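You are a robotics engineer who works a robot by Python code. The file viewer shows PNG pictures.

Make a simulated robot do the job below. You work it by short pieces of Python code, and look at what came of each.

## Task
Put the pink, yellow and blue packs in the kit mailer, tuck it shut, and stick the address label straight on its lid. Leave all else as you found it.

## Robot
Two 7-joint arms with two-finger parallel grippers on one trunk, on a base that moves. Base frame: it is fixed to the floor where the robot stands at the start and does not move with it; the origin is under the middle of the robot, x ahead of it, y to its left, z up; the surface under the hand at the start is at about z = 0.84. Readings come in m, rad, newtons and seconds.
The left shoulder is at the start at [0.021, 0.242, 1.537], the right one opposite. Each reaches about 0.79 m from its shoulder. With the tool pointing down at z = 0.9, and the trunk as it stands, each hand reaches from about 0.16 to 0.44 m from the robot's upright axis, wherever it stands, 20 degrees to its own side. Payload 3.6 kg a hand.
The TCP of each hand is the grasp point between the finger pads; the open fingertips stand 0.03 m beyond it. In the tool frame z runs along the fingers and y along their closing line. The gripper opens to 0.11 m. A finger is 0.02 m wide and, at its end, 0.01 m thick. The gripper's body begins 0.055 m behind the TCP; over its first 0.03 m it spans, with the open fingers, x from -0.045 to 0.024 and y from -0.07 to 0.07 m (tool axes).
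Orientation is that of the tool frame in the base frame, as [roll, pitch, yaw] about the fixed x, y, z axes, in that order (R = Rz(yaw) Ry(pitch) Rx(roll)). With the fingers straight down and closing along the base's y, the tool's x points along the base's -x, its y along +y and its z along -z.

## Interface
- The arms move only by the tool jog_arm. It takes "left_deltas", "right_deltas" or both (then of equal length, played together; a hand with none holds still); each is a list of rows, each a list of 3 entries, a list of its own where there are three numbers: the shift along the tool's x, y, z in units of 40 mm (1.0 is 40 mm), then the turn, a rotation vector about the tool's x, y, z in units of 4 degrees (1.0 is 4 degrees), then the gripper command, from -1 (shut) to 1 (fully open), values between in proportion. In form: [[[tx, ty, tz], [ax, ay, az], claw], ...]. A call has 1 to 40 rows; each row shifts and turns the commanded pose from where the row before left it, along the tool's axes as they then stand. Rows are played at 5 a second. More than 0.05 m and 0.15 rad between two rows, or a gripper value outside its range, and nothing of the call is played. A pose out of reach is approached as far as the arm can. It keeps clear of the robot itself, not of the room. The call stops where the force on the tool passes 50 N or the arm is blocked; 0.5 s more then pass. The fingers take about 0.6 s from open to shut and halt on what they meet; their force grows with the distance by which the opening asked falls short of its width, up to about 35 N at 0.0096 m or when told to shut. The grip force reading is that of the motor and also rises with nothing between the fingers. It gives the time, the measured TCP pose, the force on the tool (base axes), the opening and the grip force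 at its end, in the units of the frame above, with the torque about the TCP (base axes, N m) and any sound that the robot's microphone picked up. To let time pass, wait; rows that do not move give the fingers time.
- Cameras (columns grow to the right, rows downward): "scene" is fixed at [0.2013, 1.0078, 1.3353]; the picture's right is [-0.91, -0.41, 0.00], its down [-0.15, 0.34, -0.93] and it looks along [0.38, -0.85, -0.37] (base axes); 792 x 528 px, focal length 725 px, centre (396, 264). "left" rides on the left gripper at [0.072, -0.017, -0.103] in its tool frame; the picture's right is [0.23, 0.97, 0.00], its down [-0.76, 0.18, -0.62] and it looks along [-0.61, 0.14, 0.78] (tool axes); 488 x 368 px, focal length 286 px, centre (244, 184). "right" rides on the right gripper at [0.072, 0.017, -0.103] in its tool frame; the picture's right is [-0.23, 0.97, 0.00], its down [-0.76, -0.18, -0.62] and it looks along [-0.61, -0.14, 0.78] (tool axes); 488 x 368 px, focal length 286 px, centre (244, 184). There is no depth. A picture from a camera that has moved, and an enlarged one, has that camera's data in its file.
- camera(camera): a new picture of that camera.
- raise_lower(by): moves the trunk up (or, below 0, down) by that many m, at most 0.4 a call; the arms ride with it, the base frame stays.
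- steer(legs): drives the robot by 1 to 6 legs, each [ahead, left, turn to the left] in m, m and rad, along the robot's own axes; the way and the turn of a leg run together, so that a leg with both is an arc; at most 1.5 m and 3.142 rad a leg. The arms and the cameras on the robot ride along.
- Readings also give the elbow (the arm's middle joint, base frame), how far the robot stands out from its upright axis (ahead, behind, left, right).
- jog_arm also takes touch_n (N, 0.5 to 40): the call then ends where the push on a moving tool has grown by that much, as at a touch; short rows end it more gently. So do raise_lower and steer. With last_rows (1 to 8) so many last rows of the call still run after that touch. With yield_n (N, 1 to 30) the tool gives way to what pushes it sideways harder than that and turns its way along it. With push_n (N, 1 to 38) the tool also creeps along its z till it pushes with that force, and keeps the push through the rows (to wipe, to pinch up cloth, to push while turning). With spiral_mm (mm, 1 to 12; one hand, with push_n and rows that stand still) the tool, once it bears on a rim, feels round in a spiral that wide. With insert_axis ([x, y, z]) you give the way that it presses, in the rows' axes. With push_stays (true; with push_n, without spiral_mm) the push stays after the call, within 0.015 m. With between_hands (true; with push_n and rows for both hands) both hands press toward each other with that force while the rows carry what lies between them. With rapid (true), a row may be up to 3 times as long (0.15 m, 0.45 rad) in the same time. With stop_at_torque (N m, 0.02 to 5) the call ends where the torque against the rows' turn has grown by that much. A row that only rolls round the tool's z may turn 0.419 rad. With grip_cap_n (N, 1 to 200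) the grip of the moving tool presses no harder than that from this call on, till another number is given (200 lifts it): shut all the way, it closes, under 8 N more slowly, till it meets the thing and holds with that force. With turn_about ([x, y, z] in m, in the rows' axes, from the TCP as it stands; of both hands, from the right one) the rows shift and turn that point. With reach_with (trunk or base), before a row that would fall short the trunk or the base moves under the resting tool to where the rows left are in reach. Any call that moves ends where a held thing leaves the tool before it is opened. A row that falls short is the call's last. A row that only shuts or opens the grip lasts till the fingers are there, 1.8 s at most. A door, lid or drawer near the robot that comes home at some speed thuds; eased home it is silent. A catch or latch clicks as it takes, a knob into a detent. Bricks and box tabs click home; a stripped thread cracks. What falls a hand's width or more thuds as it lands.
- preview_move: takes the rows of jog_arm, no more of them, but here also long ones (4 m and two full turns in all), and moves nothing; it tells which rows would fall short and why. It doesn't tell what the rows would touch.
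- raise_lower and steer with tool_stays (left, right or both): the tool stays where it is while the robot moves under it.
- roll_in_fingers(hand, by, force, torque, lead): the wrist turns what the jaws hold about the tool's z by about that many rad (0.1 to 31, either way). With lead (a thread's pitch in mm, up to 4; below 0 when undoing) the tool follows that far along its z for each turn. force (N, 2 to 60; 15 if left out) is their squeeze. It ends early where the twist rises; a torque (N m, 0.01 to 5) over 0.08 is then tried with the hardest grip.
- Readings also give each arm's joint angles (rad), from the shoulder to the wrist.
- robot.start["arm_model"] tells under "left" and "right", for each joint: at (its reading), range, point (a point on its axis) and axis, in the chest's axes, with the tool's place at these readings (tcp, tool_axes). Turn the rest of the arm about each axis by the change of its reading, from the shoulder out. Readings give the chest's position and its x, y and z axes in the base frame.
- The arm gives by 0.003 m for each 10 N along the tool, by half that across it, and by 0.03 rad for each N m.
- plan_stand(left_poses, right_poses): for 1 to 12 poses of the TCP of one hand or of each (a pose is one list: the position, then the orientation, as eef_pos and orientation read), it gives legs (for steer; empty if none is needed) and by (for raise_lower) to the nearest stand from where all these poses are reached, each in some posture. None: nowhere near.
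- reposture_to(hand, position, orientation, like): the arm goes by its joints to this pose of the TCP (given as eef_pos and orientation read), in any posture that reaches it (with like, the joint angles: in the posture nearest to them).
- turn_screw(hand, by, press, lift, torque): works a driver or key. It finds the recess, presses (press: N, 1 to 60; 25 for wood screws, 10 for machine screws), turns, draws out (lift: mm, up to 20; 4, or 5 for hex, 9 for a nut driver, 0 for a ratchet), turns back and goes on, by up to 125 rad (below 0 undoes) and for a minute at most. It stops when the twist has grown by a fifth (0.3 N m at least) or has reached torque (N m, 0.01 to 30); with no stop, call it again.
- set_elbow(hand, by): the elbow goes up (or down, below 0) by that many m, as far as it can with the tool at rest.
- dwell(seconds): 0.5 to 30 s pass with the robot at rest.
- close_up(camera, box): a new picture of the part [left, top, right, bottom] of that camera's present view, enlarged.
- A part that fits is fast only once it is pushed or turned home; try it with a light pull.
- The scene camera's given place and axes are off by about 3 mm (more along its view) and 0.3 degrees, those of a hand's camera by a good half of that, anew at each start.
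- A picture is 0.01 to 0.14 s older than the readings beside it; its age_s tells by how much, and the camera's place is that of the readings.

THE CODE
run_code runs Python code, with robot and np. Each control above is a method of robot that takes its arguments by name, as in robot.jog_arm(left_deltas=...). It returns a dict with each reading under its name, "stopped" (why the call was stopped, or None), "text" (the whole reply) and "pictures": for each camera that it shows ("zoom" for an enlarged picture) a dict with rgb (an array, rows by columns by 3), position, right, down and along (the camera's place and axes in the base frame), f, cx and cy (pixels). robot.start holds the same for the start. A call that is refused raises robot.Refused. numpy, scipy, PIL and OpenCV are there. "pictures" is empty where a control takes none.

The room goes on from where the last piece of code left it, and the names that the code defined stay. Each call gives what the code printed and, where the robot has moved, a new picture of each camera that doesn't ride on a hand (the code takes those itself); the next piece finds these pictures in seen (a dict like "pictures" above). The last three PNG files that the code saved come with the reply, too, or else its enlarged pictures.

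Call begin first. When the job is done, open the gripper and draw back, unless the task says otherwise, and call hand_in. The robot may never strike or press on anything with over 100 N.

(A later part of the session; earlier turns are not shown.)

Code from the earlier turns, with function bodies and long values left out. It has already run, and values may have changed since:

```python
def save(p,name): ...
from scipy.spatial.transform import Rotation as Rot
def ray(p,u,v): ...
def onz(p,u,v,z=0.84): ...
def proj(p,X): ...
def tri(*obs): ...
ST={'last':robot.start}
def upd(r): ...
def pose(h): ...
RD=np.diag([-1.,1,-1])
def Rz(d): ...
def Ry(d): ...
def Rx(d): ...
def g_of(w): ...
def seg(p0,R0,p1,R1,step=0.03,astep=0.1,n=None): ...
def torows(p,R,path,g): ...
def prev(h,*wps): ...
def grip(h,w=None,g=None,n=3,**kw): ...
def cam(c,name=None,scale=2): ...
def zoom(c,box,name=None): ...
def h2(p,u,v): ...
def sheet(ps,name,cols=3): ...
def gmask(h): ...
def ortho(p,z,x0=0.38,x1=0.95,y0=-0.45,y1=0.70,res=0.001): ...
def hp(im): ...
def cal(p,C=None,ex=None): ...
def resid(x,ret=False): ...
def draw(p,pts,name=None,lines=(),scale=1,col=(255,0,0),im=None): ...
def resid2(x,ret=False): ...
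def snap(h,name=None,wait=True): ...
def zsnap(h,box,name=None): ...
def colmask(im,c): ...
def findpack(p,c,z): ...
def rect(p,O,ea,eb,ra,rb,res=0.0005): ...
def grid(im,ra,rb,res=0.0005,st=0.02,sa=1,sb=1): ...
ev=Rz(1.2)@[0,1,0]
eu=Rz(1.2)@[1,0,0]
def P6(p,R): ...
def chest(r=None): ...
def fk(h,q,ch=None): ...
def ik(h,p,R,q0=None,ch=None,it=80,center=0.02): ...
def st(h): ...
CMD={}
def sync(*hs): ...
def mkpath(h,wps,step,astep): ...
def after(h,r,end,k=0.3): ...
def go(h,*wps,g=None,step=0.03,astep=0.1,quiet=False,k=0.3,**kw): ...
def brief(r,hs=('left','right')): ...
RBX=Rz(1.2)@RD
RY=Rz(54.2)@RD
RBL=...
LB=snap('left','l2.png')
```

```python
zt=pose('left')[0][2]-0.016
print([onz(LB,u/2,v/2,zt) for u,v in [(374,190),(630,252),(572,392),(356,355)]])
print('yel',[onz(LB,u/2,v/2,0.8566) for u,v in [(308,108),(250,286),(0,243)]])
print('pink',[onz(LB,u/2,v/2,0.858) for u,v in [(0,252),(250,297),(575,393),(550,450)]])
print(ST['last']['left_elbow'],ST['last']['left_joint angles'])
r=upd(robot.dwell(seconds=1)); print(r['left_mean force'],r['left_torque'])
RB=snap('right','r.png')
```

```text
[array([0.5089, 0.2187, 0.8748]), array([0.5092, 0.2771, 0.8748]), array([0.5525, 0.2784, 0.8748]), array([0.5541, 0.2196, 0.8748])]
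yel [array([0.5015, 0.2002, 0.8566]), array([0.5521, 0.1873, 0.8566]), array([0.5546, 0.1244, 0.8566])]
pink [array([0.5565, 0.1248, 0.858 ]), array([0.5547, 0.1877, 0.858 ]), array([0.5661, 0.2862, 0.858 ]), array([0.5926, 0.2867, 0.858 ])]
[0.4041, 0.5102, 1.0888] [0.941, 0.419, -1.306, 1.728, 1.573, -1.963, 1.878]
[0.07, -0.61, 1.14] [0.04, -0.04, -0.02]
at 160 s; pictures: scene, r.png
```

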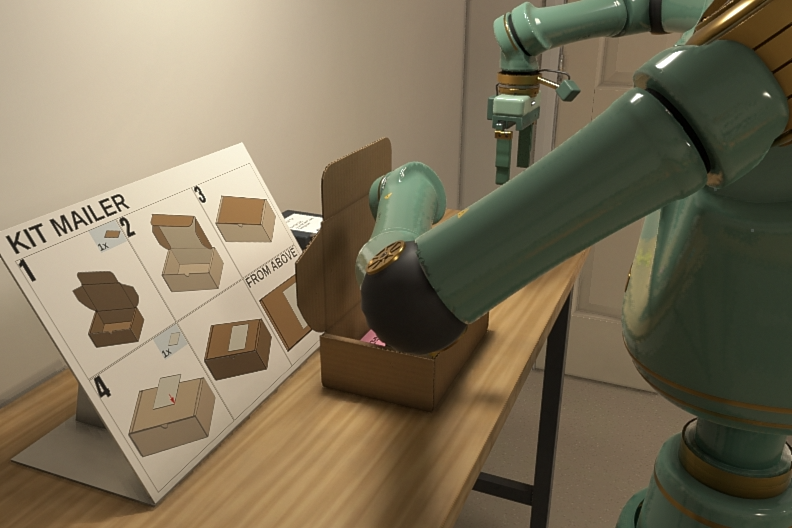

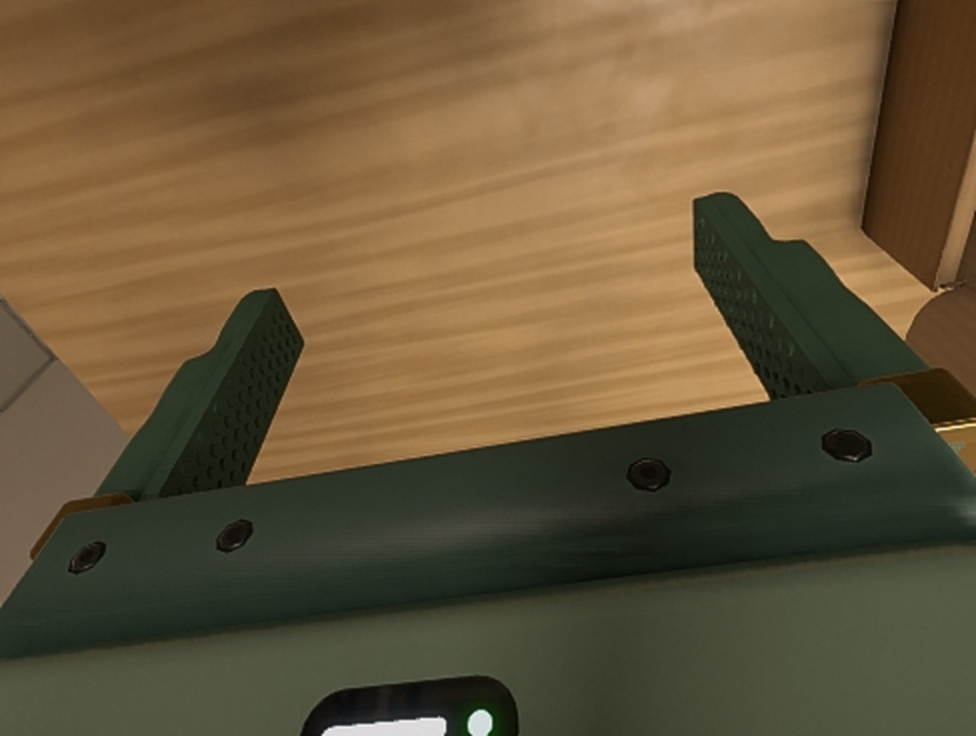

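```python
go('left',([0.527,0.248,0.897],RBX),([0.522,0.248,0.897],RBX),step=0.004)
r=go('left',([0.522,0.248,0.868],RBX),step=0.002,touch_n=2.5)
if pose('left')[0][2]<0.879:
    grip('left',w=0.067,n=4)
    p=CMD['left'][0]
    go('left',([p[0],p[1],0.96],RBX),step=0.015,quiet=True)
    go('left',([0.485,0.21,1.03],RBX),g=1)
LB=snap('left','l.png'); findpack(LB,'blue',0.858); findpack(LB,'yel',0.8566); findpack(LB,'pink',0.858)
```

```text
t=161.3 stopped=None
  left p=[0.5233, 0.2504, 0.8969] o=[ 179.9    0.  -178.8] F=[-0.3, 0.1, -0.5] T=[0.01, -0.01, 0.0] w=0.0587 gf=12.9
t=164.6 stopped=stopped in row 14 (left hand): the force on the tool changed by as much as was asked; the commanded pose now lies on the row's line, as far along as the tool got
  left p=[0.524, 0.2498, 0.8736] o=[ 179.9   -0.1 -178.8] F=[-0.6, 1.1, 1.8] T=[-0.01, 0.05, 0.0] w=0.0587 gf=12.4
  | stopped in row 14 (left hand): the force on the tool changed by as much as was asked; the commanded pose now lies on the row's line, as far along as the tool got
t=165.7 stopped=None
  left p=[0.5224, 0.2499, 0.873] o=[ 179.9   -0.1 -178.8] F=[0.1, -0.7, -0.2] T=[-0.05, 0.0, 0.01] w=0.0663 gf=0.1
  | left_mean force: [-0.09, -0.04, 0.28]
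  | right_mean force: [0.14, 0.13, 0.12]
t=168.4 stopped=None
  left p=[0.4842, 0.2104, 1.0296] o=[-179.9    0.1 -178.6] F=[0.3, 0.3, 0.0] T=[0.02, 0.01, 0.01] w=0.1099 gf=0.0
blue c=523.2 250.7 size 58.9 x 44.2 long axis -88.9 deg
yel c=526.2 163.8 size 80.5 x 50.5 long axis -90.0 deg
pink c=581.5 200.3 size 175.1 x 58.6 long axis -88.6 deg
at 169 s; pictures: scene, l.png
```

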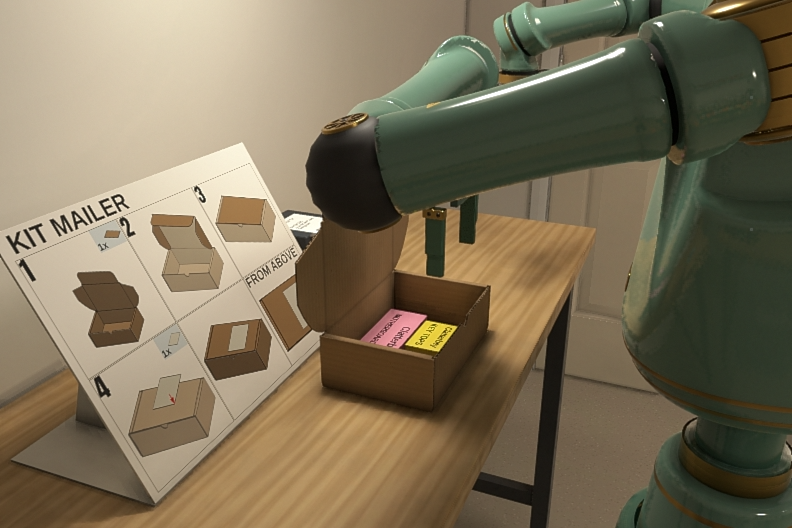

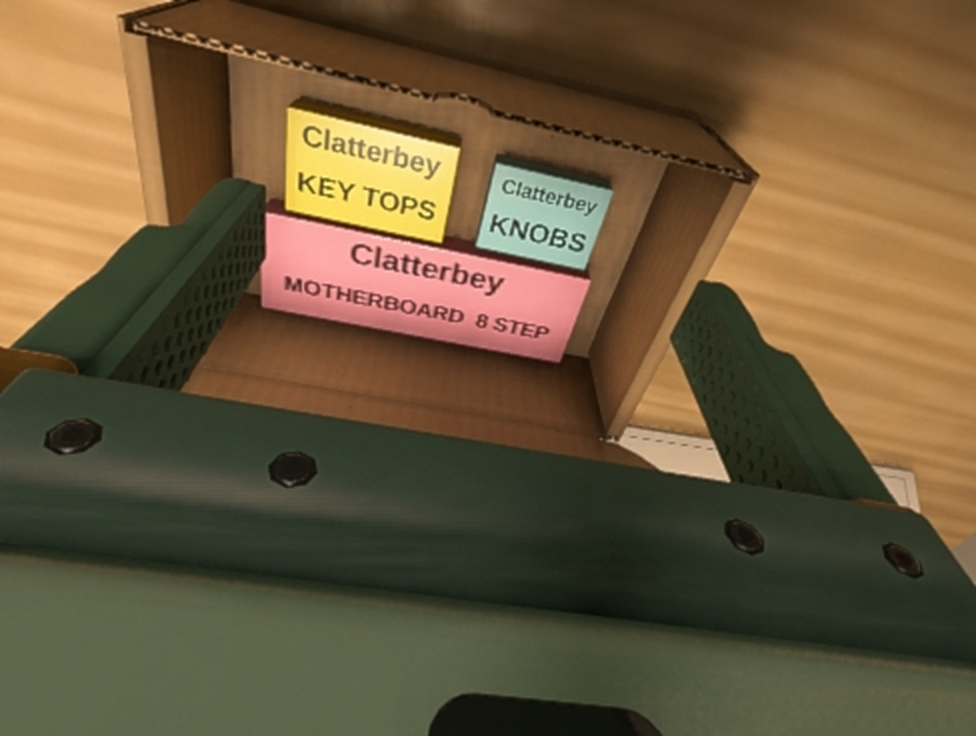

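```python
go('left',([0.45,0.45,1.15],RD),([0.42,0.55,1.42],Ry(-20)@RD))
print(ST['last']['left_elbow'],ST['last']['left_joint angles'])
ez=np.array([0,0,1.]); HC=np.array([0.6168,0.2005,0.911])
def flap_pose(th,al=45,r=0.028,v=-0.04,back=0.0):
    t=np.radians(th);a=np.radians(al)
    d=np.cos(t)*ez-np.sin(t)*eu; n=np.cos(t)*eu+np.sin(t)*ez
    z=-np.cos(a)*d+np.sin(a)*ev; y=-n; x=np.cross(y,z)
    tip=HC+0.145*ez+r*d+v*ev
    return tip-(0.03+back)*z, np.stack([x,y,z],1)
for al in (45,55):
  q=None
  for th in (0,30,60,90,110,120):
    q,e,m,pts=ik('right',*flap_pose(th,al),q); print(th,q.round(2),round(e,4),round(m,2),pts[3].round(2),pts[5].round(2))
prev('right',flap_pose(0,back=0.08),*[flap_pose(t) for t in (0,20,40,60,80,100,120)])
```

```text
t=172.7 stopped=None
  left p=[0.4327, 0.5003, 1.2947] o=[-179.8   10.8 -179.9] F=[0.0, -0.2, -1.1] T=[-0.01, 0.02, 0.01] w=0.1099 gf=0.1
  | left hand out of reach, approached as far as the arm can: row 16 (row 16: joint 1, 5 at its end (1 is at the shoulder); short by 0.019 m and 0.017 rad)
[0.2232, 0.7053, 1.3701] [2.923, 1.302, -2.152, 2.231, 2.871, -2.241, 1.712]
0 [ 1.24  0.53 -1.1   1.62  2.09 -1.41 -0.26] 0.0 0.77 [ 0.44 -0.21  1.18] [0.62 0.   1.24]
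30 [ 1.06  0.65 -1.05  2.02  1.45 -1.13 -0.32] 0.0 0.49 [ 0.4  -0.24  1.14] [0.53 0.   1.21]
60 [ 0.73  0.68 -0.99  2.2   0.71 -0.86 -0.48] 0.0 0.31 [ 0.34 -0.25  1.08] [0.46 0.   1.15]
90 [ 0.37  0.6  -0.86  2.09 -0.06 -0.32 -0.75] 0.0 0.42 [ 0.27 -0.23  1.02] [0.44 0.   1.06]
110 [ 0.17  0.4  -0.65  1.88 -0.5   0.2  -1.02] 0.0 0.63 [ 0.22 -0.18  0.98] [0.45 0.   0.99]
120 [ 0.14  0.29 -0.55  1.74 -0.61  0.49 -1.25] 0.0 0.69 [ 0.21 -0.15  0.97] [0.46 0.   0.96]
0 [ 1.11  0.55 -0.99  1.62  2.13 -1.32 -0.42] 0.0 0.73 [ 0.42 -0.22  1.15] [ 0.62 -0.02  1.21]
30 [ 0.91  0.65 -0.91  1.95  1.61 -1.03 -0.63] 0.0 0.56 [ 0.38 -0.24  1.11] [ 0.54 -0.02  1.19]
60 [ 0.63  0.67 -0.85  2.1   1.1  -0.68 -0.98] 0.0 0.41 [ 0.32 -0.25  1.07] [ 0.49 -0.02  1.13]
90 [ 0.5   0.69 -0.94  2.02  0.66 -0.12 -1.43] 0.0 0.5 [ 0.29 -0.25  1.05] [ 0.47 -0.02  1.06]
110 [ 0.48  0.64 -0.98  1.84  0.25  0.29 -1.57] 0.0 0.67 [ 0.29 -0.24  1.04] [ 0.48 -0.02  1.  ]
120 [ 0.43  0.57 -0.92  1.72 -0.02  0.48 -1.59] 0.0 0.79 [ 0.28 -0.22  1.02] [ 0.49 -0.02  0.98]
every row is in reach
at 173 s; pictures: scene
```

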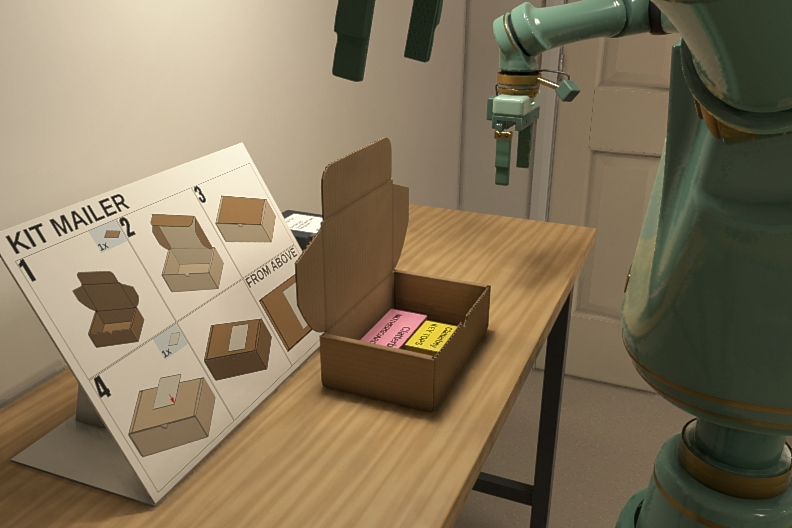

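```python
p,R=flap_pose(0,back=0.08); print(p)
go('right',([0.54,-0.03,1.17],R),(p,R),g=g_of(0.04))
RB=snap('right','r.png')
def lid_lines(phi=90,thf=0,wl=0,wr=0,H=None):
    H=HC if H is None else H
    f=np.radians(phi); a=np.sin(f)*ez-np.cos(f)*eu; n=-np.sin(f)*eu-np.cos(f)*ez   # a along lid, n inward normal
    L=[]
    def poly(P): L.extend(zip(P[:-1],P[1:]))
    poly([H+a*s+ev*v for s,v in [(0,-.105),(.145,-.105),(.145,.105),(0,.105),(0,-.105)]])
    t=np.radians(thf); d=np.cos(t)*a+np.sin(t)*n
    poly([H+a*.145+d*s+ev*v for s,v in [(0,-.1),(.045,-.1),(.058,-.094),(.064,-.08),(.064,.08),(.058,.094),(.045,.1),(0,.1)]])
    for sg,w in((1,wl),(-1,wr)):
        t=np.radians(w); d=np.cos(t)*ev*sg+np.sin(t)*n
        poly([H+ev*sg*.105+a*s+d*r for s,r in [(.003,0),(.003,.013),(.012,.028),(.03,.043),(.064,.062),(.117,.062),(.138,0)]])
    return L
def box_lines(H=None):
    H=HC if H is None else H; L=[]
    for z in (0,-0.073):
        P=[H+eu*u+ev*v+ez*z for u,v in [(0.0015,-.1165),(-.1485,-.1165),(-.1485,.1165),(0.0015,.1165),(0.0015,-.1165)]]; L.extend(zip(P[:-1],P[1:]))
    return L
draw(RB,[],'r.png',lid_lines()+box_lines(),scale=2,col=(0,255,255))
z=zsnap('scene',[280,90,560,420]); draw(z,[],'z1.png',lid_lines()+box_lines(),col=(0,255,255));
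```

```text
[0.6193 0.0827 1.1618]
t=178.0 stopped=None
  right p=[0.6209, 0.0836, 1.1639] o=[180.  45. -89.] F=[0.2, -0.1, 0.5] T=[0.01, -0.01, 0.04] w=0.0409 gf=0.1
at 178 s; pictures: scene, r.png, z1.png
```

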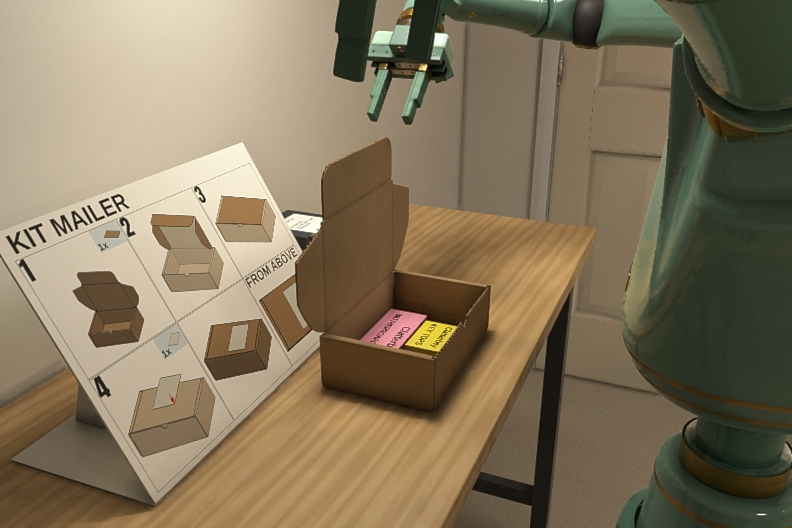

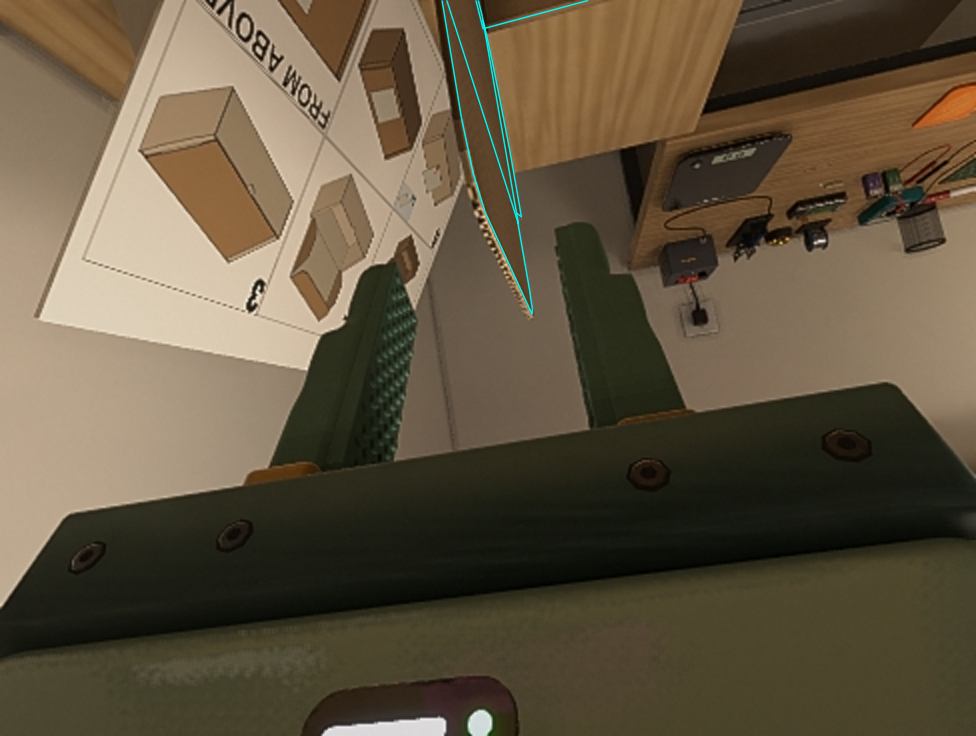

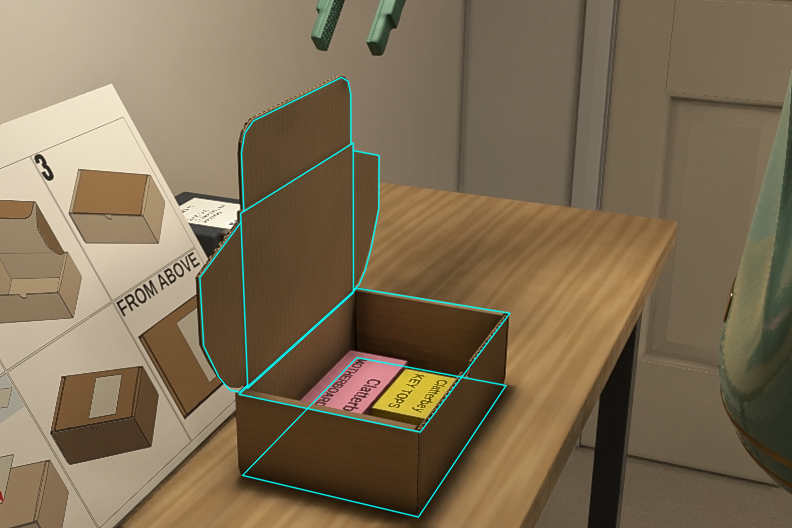

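```python
HC=HC+0.001*eu
go('right',flap_pose(0),step=0.01,touch_n=3)
grip('right',w=0.007,n=5,grip_cap_n=200)
def mf(h,t=1.0):
    r=upd(robot.dwell(seconds=t)); print('  meanF',r[h+'_mean force'],'T',r[h+'_torque'],'w',r[h+'_grip_width'],r[h+'_grasp_force']); return r
mf('right')
go('right',*[flap_pose(t) for t in range(5,51,5)],touch_n=8,k=0); mf('right')
z=zsnap('scene',[280,90,560,420]); draw(z,[],'z1.png',lid_lines(thf=50)+box_lines(),col=(0,255,255));
RB=snap('right','r.png')
```

```text
t=182.2 stopped=None
  right p=[0.619, 0.1394, 1.1069] o=[180.  45. -89.] F=[-0.2, 0.4, -0.1] T=[-0.02, 0.02, -0.03] w=0.0409 gf=0.1
t=183.6 stopped=None
  right p=[0.6194, 0.1382, 1.1068] o=[180.  45. -89.] F=[1.0, -0.1, -1.0] T=[0.03, -0.02, 0.02] w=0.0075 gf=0.1
  | left_mean force: [0.02, -0.31, -0.24]
  | right_mean force: [0.2, 0.08, -0.18]
  meanF [-0.01, 0.16, 0.1] T [-0.01, -0.02, 0.03] w 0.0075 0.1
t=187.3 stopped=None
  right p=[0.5816, 0.1383, 1.0902] o=[-120.7   27.   -51.4] F=[1.1, -0.8, 0.8] T=[-0.05, 0.16, 0.05] w=0.0075 gf=3.8
  meanF [0.29, -0.86, 0.49] T [-0.04, 0.13, 0.01] w 0.0074 3.4
at 189 s; pictures: scene, z1.png, r.png
```

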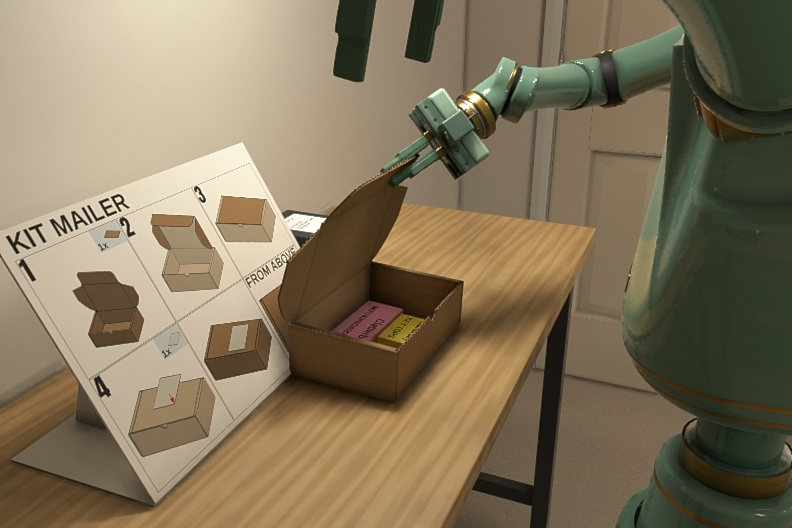

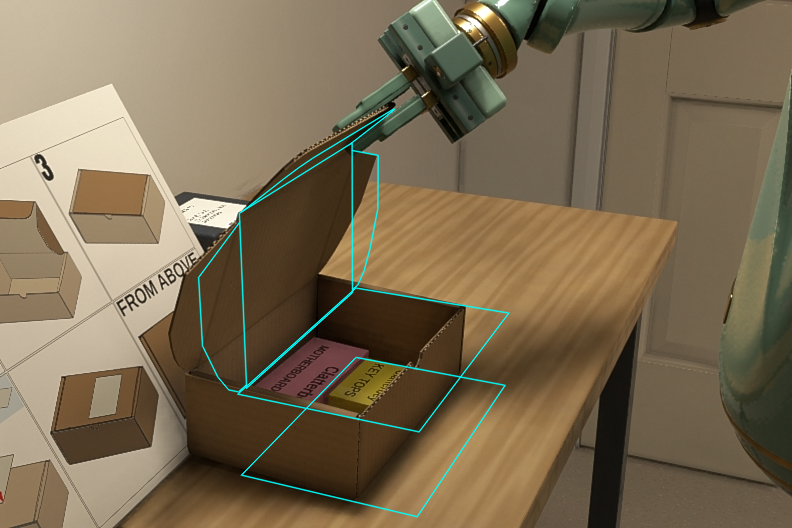

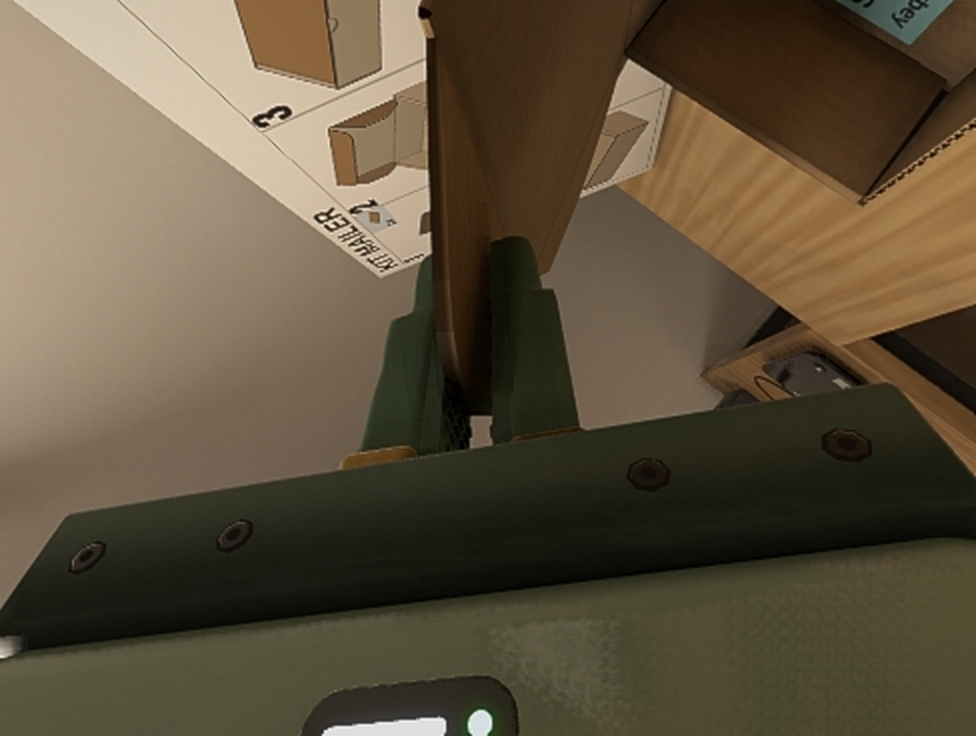

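```python
go('right',*[flap_pose(t) for t in range(45,-1,-5)],touch_n=8,k=0); mf('right')
z=zsnap('scene',[280,90,560,420]); draw(z,[],'z1.png',lid_lines(thf=0)+box_lines(),col=(0,255,255));
```

```text
t=189.9 stopped=stopped in row 3 (right hand): the held thing left the tool; the commanded pose is now the measured one
  right p=[0.5855, 0.1381, 1.0926] o=[-126.5   30.4  -54. ] F=[-0.1, -0.6, -0.4] T=[-0.07, 0.15, 0.03] w=0.0076 gf=3.0
  | stopped in row 3 (right hand): the held thing left the tool; the commanded pose is now the measured one
  meanF [0.23, -0.37, 0.07] T [-0.08, 0.16, 0.02] w 0.0076 3.3
at 191 s; pictures: scene, z1.png
```

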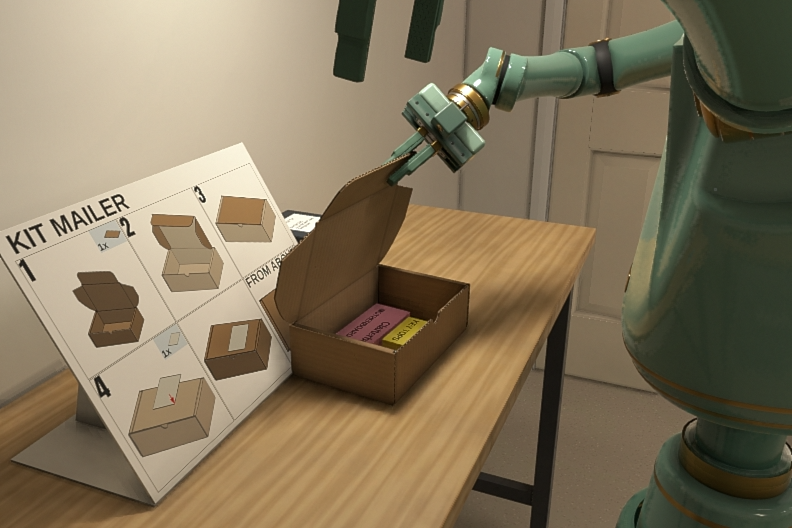

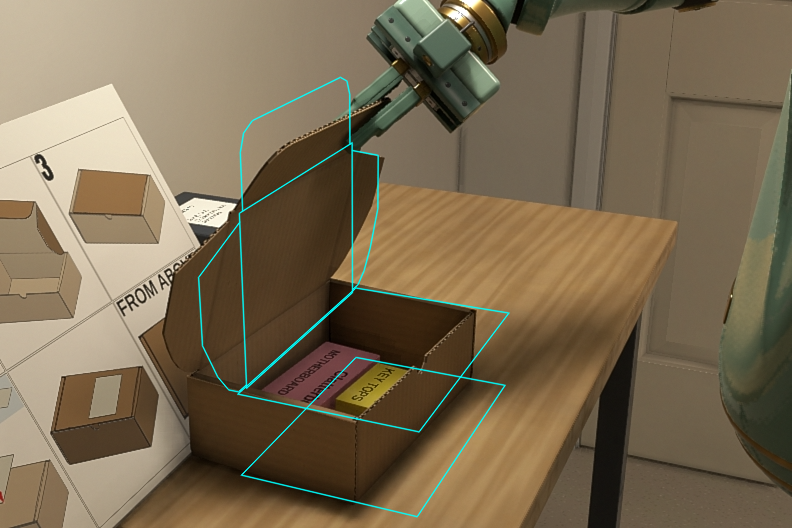

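```python
def arc(h,fn,a,b,st=5,**kw):
    cur=a
    for tr in range(8):
        n=max(1,int(np.ceil(abs(b-cur)/st))); ts=np.linspace(cur,b,n+1)[1:]
        r=go(h,*[fn(t) for t in ts],k=0,**kw)
        if not r['stopped'] or 'held thing' not in r['stopped']: return r
        p,R=pose(h); cand=np.linspace(cur,b,200)
        cur=cand[np.argmin([np.linalg.norm(fn(t)[0]-p)+0.1*np.linalg.norm(Rot.from_matrix(fn(t)[1].T@R).as_rotvec()) for t in cand])]
    return r
arc('right',flap_pose,42,0,touch_n=8); mf('right')
z=zsnap('scene',[280,90,560,420]); draw(z,[],'z1.png',lid_lines(thf=0)+box_lines(),col=(0,255,255));
```

```text
t=191.8 stopped=stopped in row 3 (right hand): the held thing left the tool; the commanded pose is now the measured one
  right p=[0.5875, 0.1389, 1.0945] o=[-129.6   32.8  -55.6] F=[0.4, 0.6, -0.2] T=[0.0, 0.09, 0.02] w=0.0072 gf=2.2
  | stopped in row 3 (right hand): the held thing left the tool; the commanded pose is now the measured one
t=194.2 stopped=None
  right p=[0.6197, 0.1388, 1.1056] o=[-179.7   45.3  -88.7] F=[1.3, -0.2, 1.9] T=[0.08, -0.14, -0.04] w=0.0072 gf=3.1
  meanF [1.01, 0.0, 1.21] T [0.04, -0.1, -0.1] w 0.0073 2.5
at 195 s; pictures: scene, z1.png
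```

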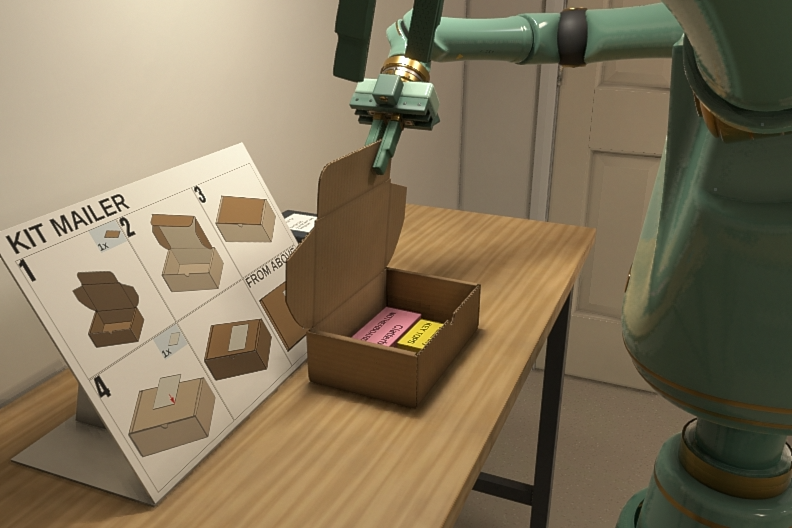

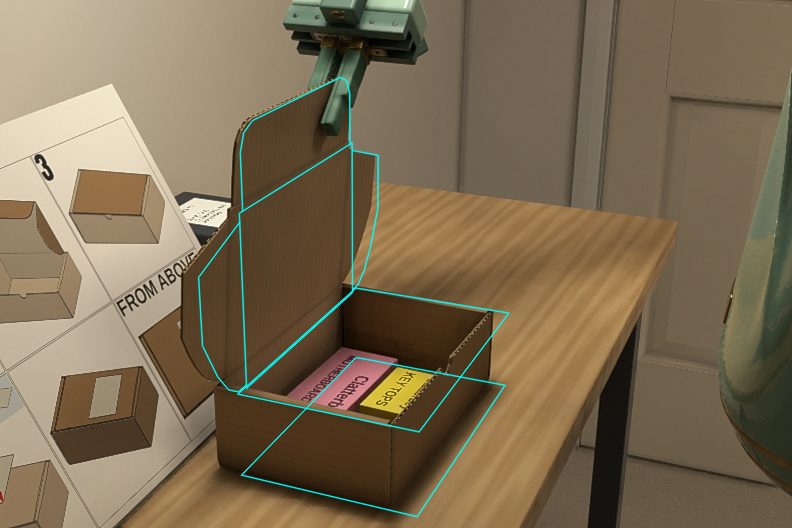

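```python
grip('right',w=0.04,n=4)
go('right',flap_pose(0,back=0.08),step=0.015)
go('left',([0.45,0.40,1.15],RD),([0.47,0.28,1.03],RD))
LB=snap('left','l.png')
```

```text
t=196.4 stopped=None
  right p=[0.6194, 0.1395, 1.1048] o=[-179.7   45.2  -88.8] F=[0.2, 0.6, -0.7] T=[0.04, -0.01, -0.01] w=0.0403 gf=0.0
  | left_mean force: [-0.02, 0.08, -0.01]
  | right_mean force: [0.12, 0.27, 0.19]
t=198.0 stopped=None
  right p=[0.6203, 0.0806, 1.1613] o=[-179.7   45.3  -88.8] F=[0.1, -0.8, -1.2] T=[-0.03, 0.01, 0.01] w=0.0403 gf=0.0
t=200.9 stopped=None
  left p=[0.4744, 0.2797, 1.029] o=[-179.9    0.   179.9] F=[0.1, 0.5, 0.1] T=[0.02, 0.0, 0.02] w=0.1099 gf=0.0
at 201 s; pictures: scene, l.png
```

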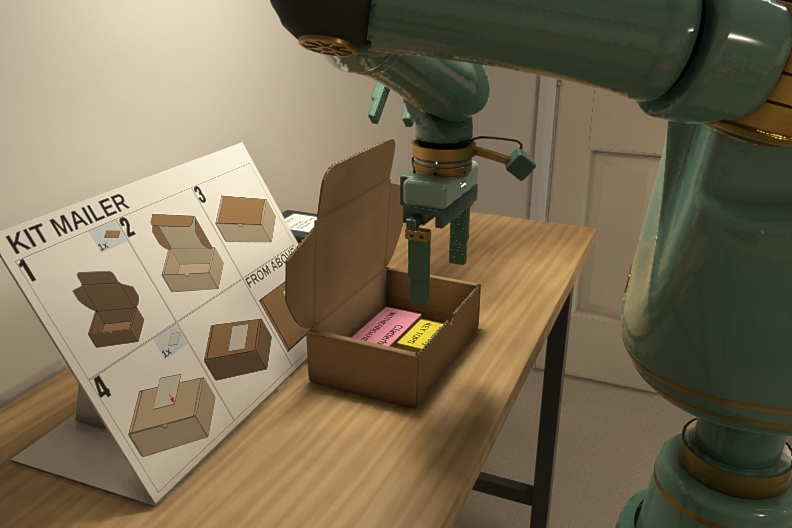

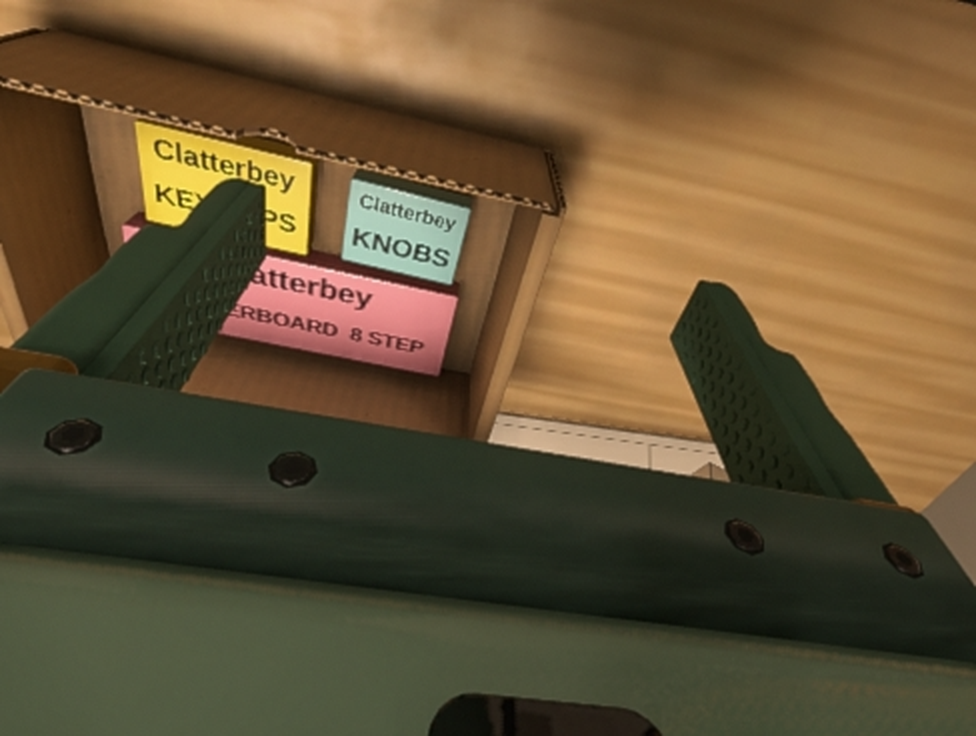

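```python
A=onz(LB,566/2,214/2,0.911);B=onz(LB,488/2,441/2,0.911);C=onz(LB,0,78/2,0.911); print(A,B,C,np.degrees(np.arctan2(*(B-A)[[1,0]])),np.degrees(np.arctan2(*(A-C)[[1,0]]))-90)
def setbox(FL,yaw):
    global HC,eu,ev,YAW
    YAW=yaw; eu=Rz(yaw)@[1,0,0]; ev=Rz(yaw)@[0,1,0]; HC=np.array([FL[0],FL[1],0.911])+0.1495*eu-0.1165*ev
setbox(A,0.5)
draw(LB,[],'l.png',box_lines(),scale=2,col=(0,255,255))
z=zsnap('scene',[270,120,520,420]); draw(z,[],'z1.png',lid_lines(83,thf=8)+box_lines(),col=(0,255,255)); print(HC)
```

```text
[0.4897 0.3156 0.911 ] [0.6251 0.314  0.911 ] [0.4862 0.1059 0.911 ] -0.6799744273178601 -0.9682226786965913
[0.6403 0.2004 0.911 ]
at 201 s; pictures: l.png, z1.png
```

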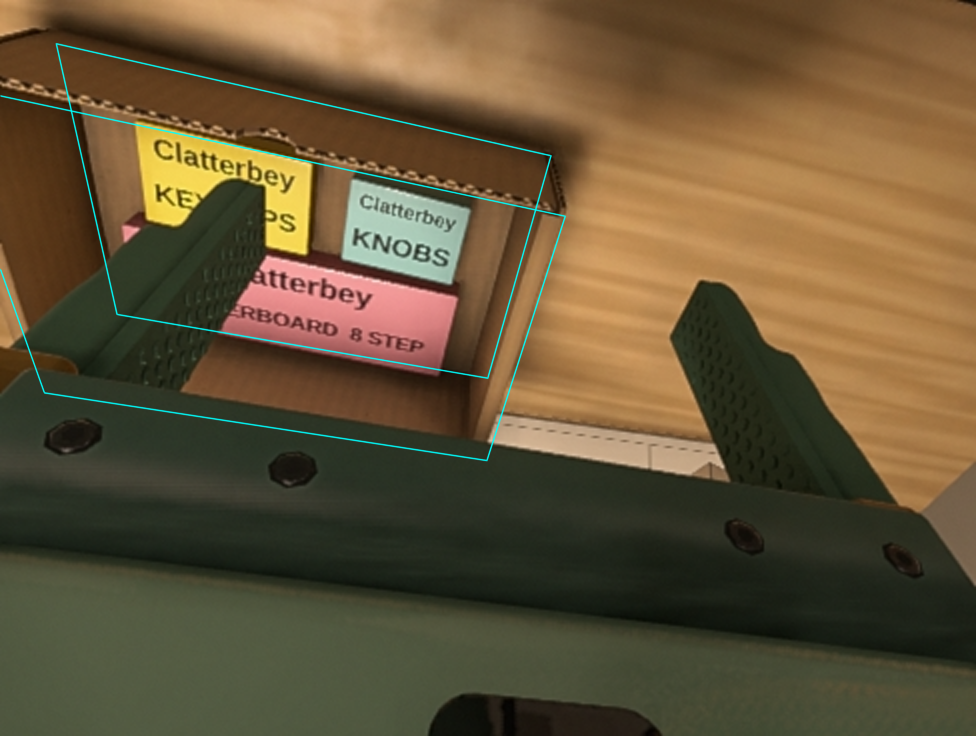

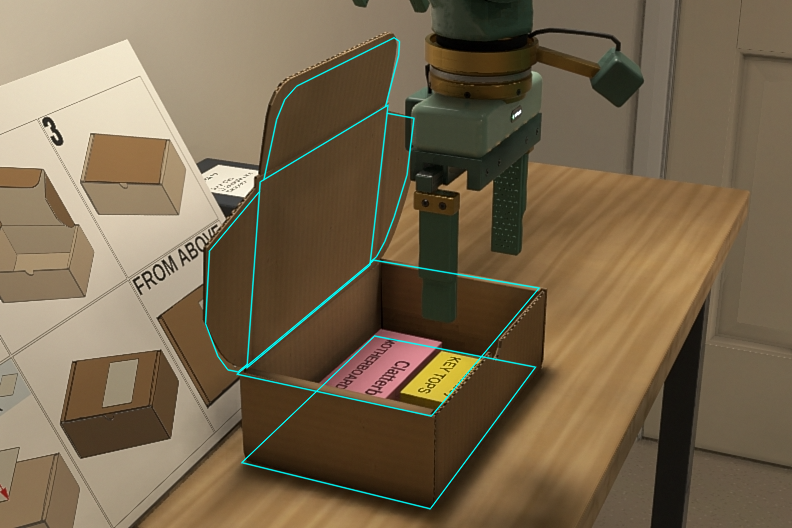

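```python
setbox(A,-0.8)
def hold_pose(sg,back=0.0,u=-0.113,pitch=20):
    R=Rz(YAW)@Ry(-pitch)@RD; tip=HC+u*eu+sg*0.1123*ev-0.028*ez
    return tip-(0.03+back)*R[:,2],R
go('left',hold_pose(1,0.05),g=g_of(0.03))
go('left',hold_pose(1),step=0.01,touch_n=3)
grip('left',g=-1,n=6,grip_cap_n=15)
HC=np.array([0.617,0.2005,0.911]); YAW=0; eu=np.array([1.,0,0]); ev=np.array([0,1.,0])
go('left',hold_pose(1),step=0.004,k=0); mf('left')
LB=snap('left');draw(LB,[],'l.png',box_lines(),scale=2,col=(0,255,255))
z=zsnap('scene',[270,120,520,420]); draw(z,[],'z1.png',lid_lines(83,thf=8)+box_lines(),col=(0,255,255));
RB=snap('right');draw(RB,[],'r.png',lid_lines(83,thf=8)+box_lines(),scale=2,col=(0,255,255));
```

```text
t=202.8 stopped=None
  left p=[0.4967, 0.3137, 0.9568] o=[179.9  20.1 179.3] F=[0.3, -0.2, 1.6] T=[0.03, 0.0, 0.0] w=0.0819 gf=0.3
t=205.5 stopped=None
  left p=[0.5164, 0.3108, 0.9098] o=[179.9  20.  179.1] F=[0.5, -0.5, -0.2] T=[-0.01, 0.04, 0.03] w=0.0298 gf=0.1
t=207.8 stopped=None
  left p=[0.5147, 0.3126, 0.9113] o=[-180.    20.1  179.2] F=[-1.1, 0.4, 1.5] T=[-0.02, -0.03, 0.03] w=0.0094 gf=17.5
  | left_mean force: [0.09, -0.19, 0.83]
  | right_mean force: [-0.12, -0.06, -0.07]
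t=209.3 stopped=None
  left p=[0.4932, 0.3122, 0.9109] o=[180.   19.9 180. ] F=[0.9, -0.2, -0.2] T=[-0.03, 0.01, 0.06] w=0.0094 gf=17.1
  meanF [-0.18, -0.07, -0.57] T [-0.04, -0.03, 0.05] w 0.0094 16.6
at 211 s; pictures: scene, l.png, z1.png, r.png
```

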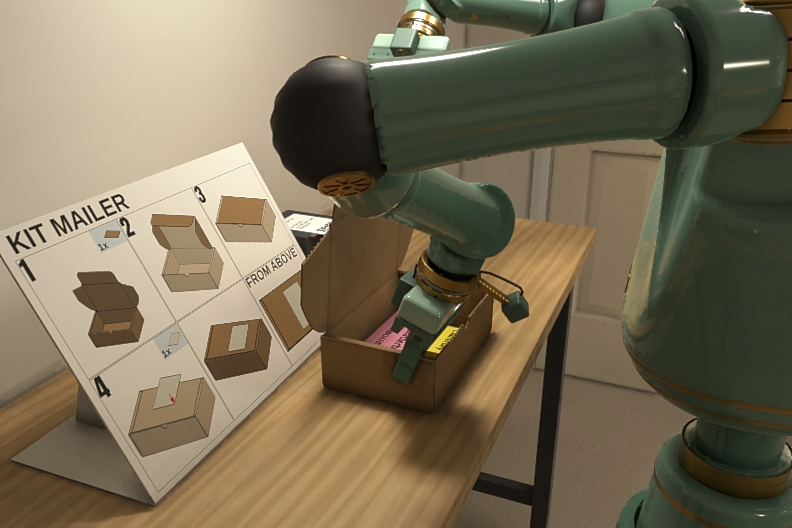

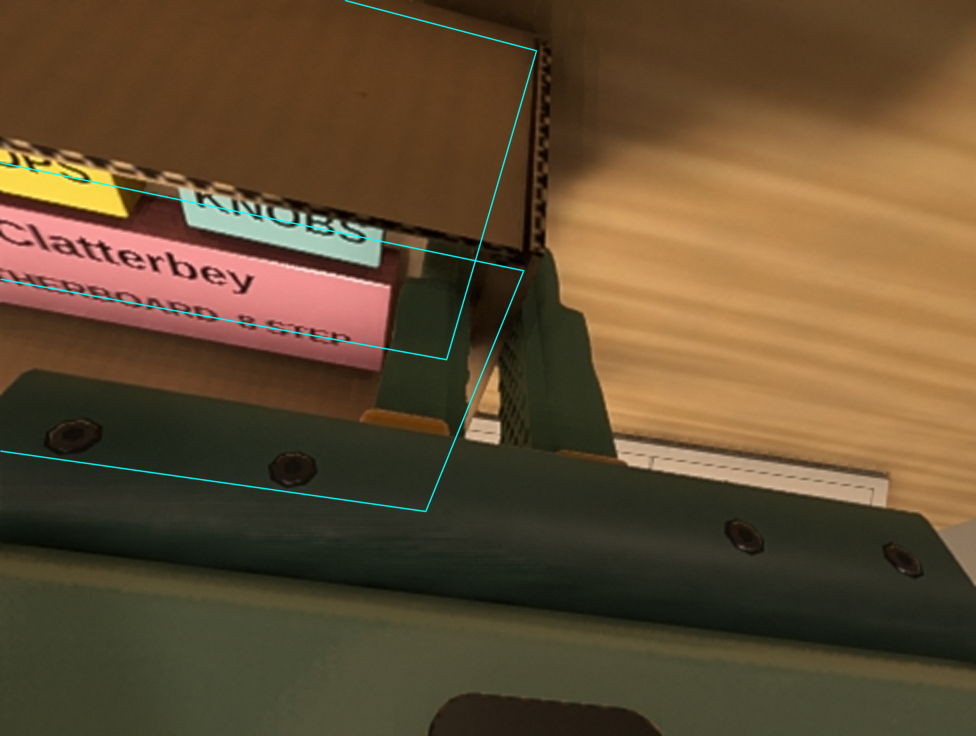

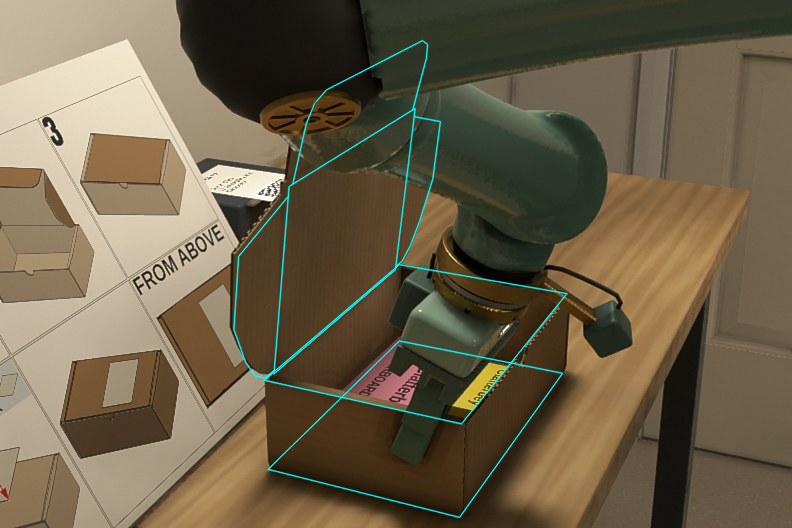

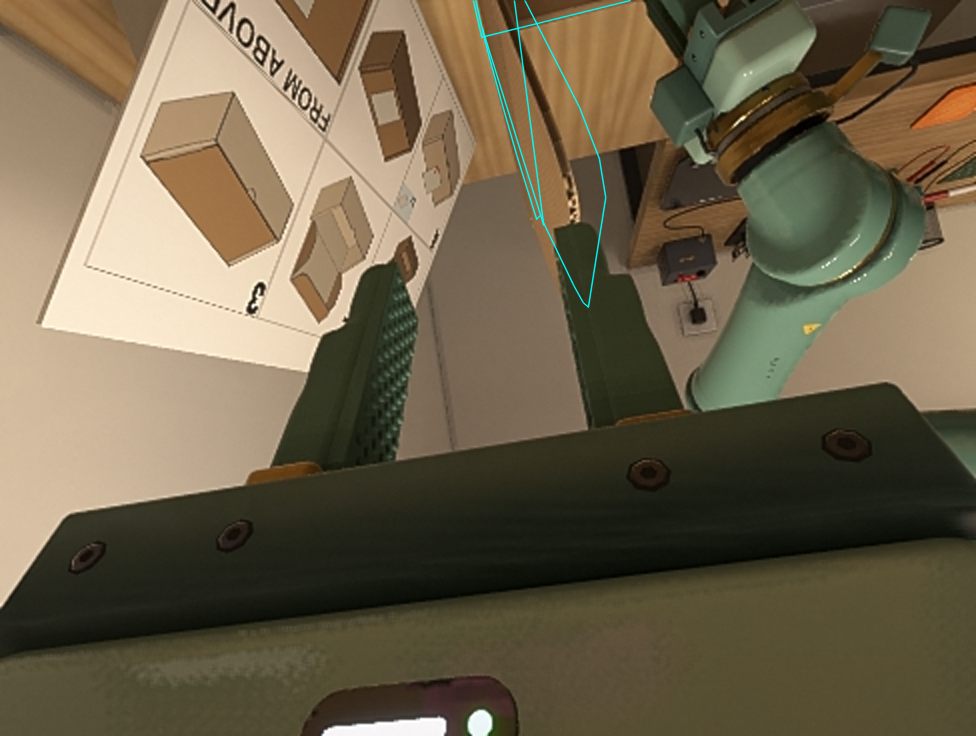

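```python
HC=np.array([0.6155,0.2015,0.911])
def lidax(phi):
    f=np.radians(phi); return np.sin(f)*ez-np.cos(f)*eu, -np.sin(f)*eu-np.cos(f)*ez
def flap_pose(th,phi=90,al=45,r=0.028,v=-0.04,back=0.0):
    t=np.radians(th);al=np.radians(al); a,ni=lidax(phi)
    d=np.cos(t)*a+np.sin(t)*ni; n=-np.cos(t)*ni+np.sin(t)*a
    z=-np.cos(al)*d+np.sin(al)*ev; y=-n; x=np.cross(y,z)
    tip=HC-0.001*ni+0.145*a+r*d+v*ev
    return tip-(0.03+back)*z, np.stack([x,y,z],1)
go('right',flap_pose(5,85,back=0.07),g=g_of(0.04),step=0.015)
go('right',flap_pose(5,85),step=0.01,touch_n=3)
grip('right',w=0.006,n=5)
arc('right',lambda t:flap_pose(t,85+5*min(1,(t-5)/30)),5,60,touch_n=10); r=mf('right'); print(r['left_mean force'],r['left_torque'])
RB=snap('right');draw(RB,[],'r.png',lid_lines(90,thf=60)+box_lines(),scale=2,col=(0,255,255));
z=zsnap('scene',[270,120,520,420]); draw(z,[],'z1.png',lid_lines(90,thf=60)+box_lines(),col=(0,255,255));
```

```text
t=212.4 stopped=None
  right p=[0.5869, 0.091, 1.1523] o=[-165.5   44.3  -79.9] F=[-0.2, 0.4, -0.9] T=[-0.01, -0.01, 0.0] w=0.0403 gf=0.1
t=215.6 stopped=None
  right p=[0.5962, 0.142, 1.1024] o=[-165.6   44.3  -79.9] F=[-0.7, -0.2, -0.1] T=[0.0, 0.01, 0.01] w=0.0403 gf=0.2
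t=216.9 stopped=None
  right p=[0.5964, 0.1418, 1.1024] o=[-165.8   44.2  -79.9] F=[-0.1, 0.0, -0.1] T=[-0.04, -0.02, 0.0] w=0.0067 gf=0.0
  | left_mean force: [0.1, -0.05, -0.23]
  | right_mean force: [0.23, 0.2, 0.06]
t=219.7 stopped=None
  right p=[0.5725, 0.1408, 1.0829] o=[-112.4   20.5  -48.8] F=[-1.4, -0.1, 2.5] T=[-0.07, 0.18, -0.01] w=0.0069 gf=3.9
  meanF [-1.65, -0.06, 2.9] T [-0.07, 0.14, 0.06] w 0.0068 3.3
[1.16, -0.58, -0.6] [-0.04, 0.04, 0.11]
at 221 s; pictures: scene, r.png, z1.png
```

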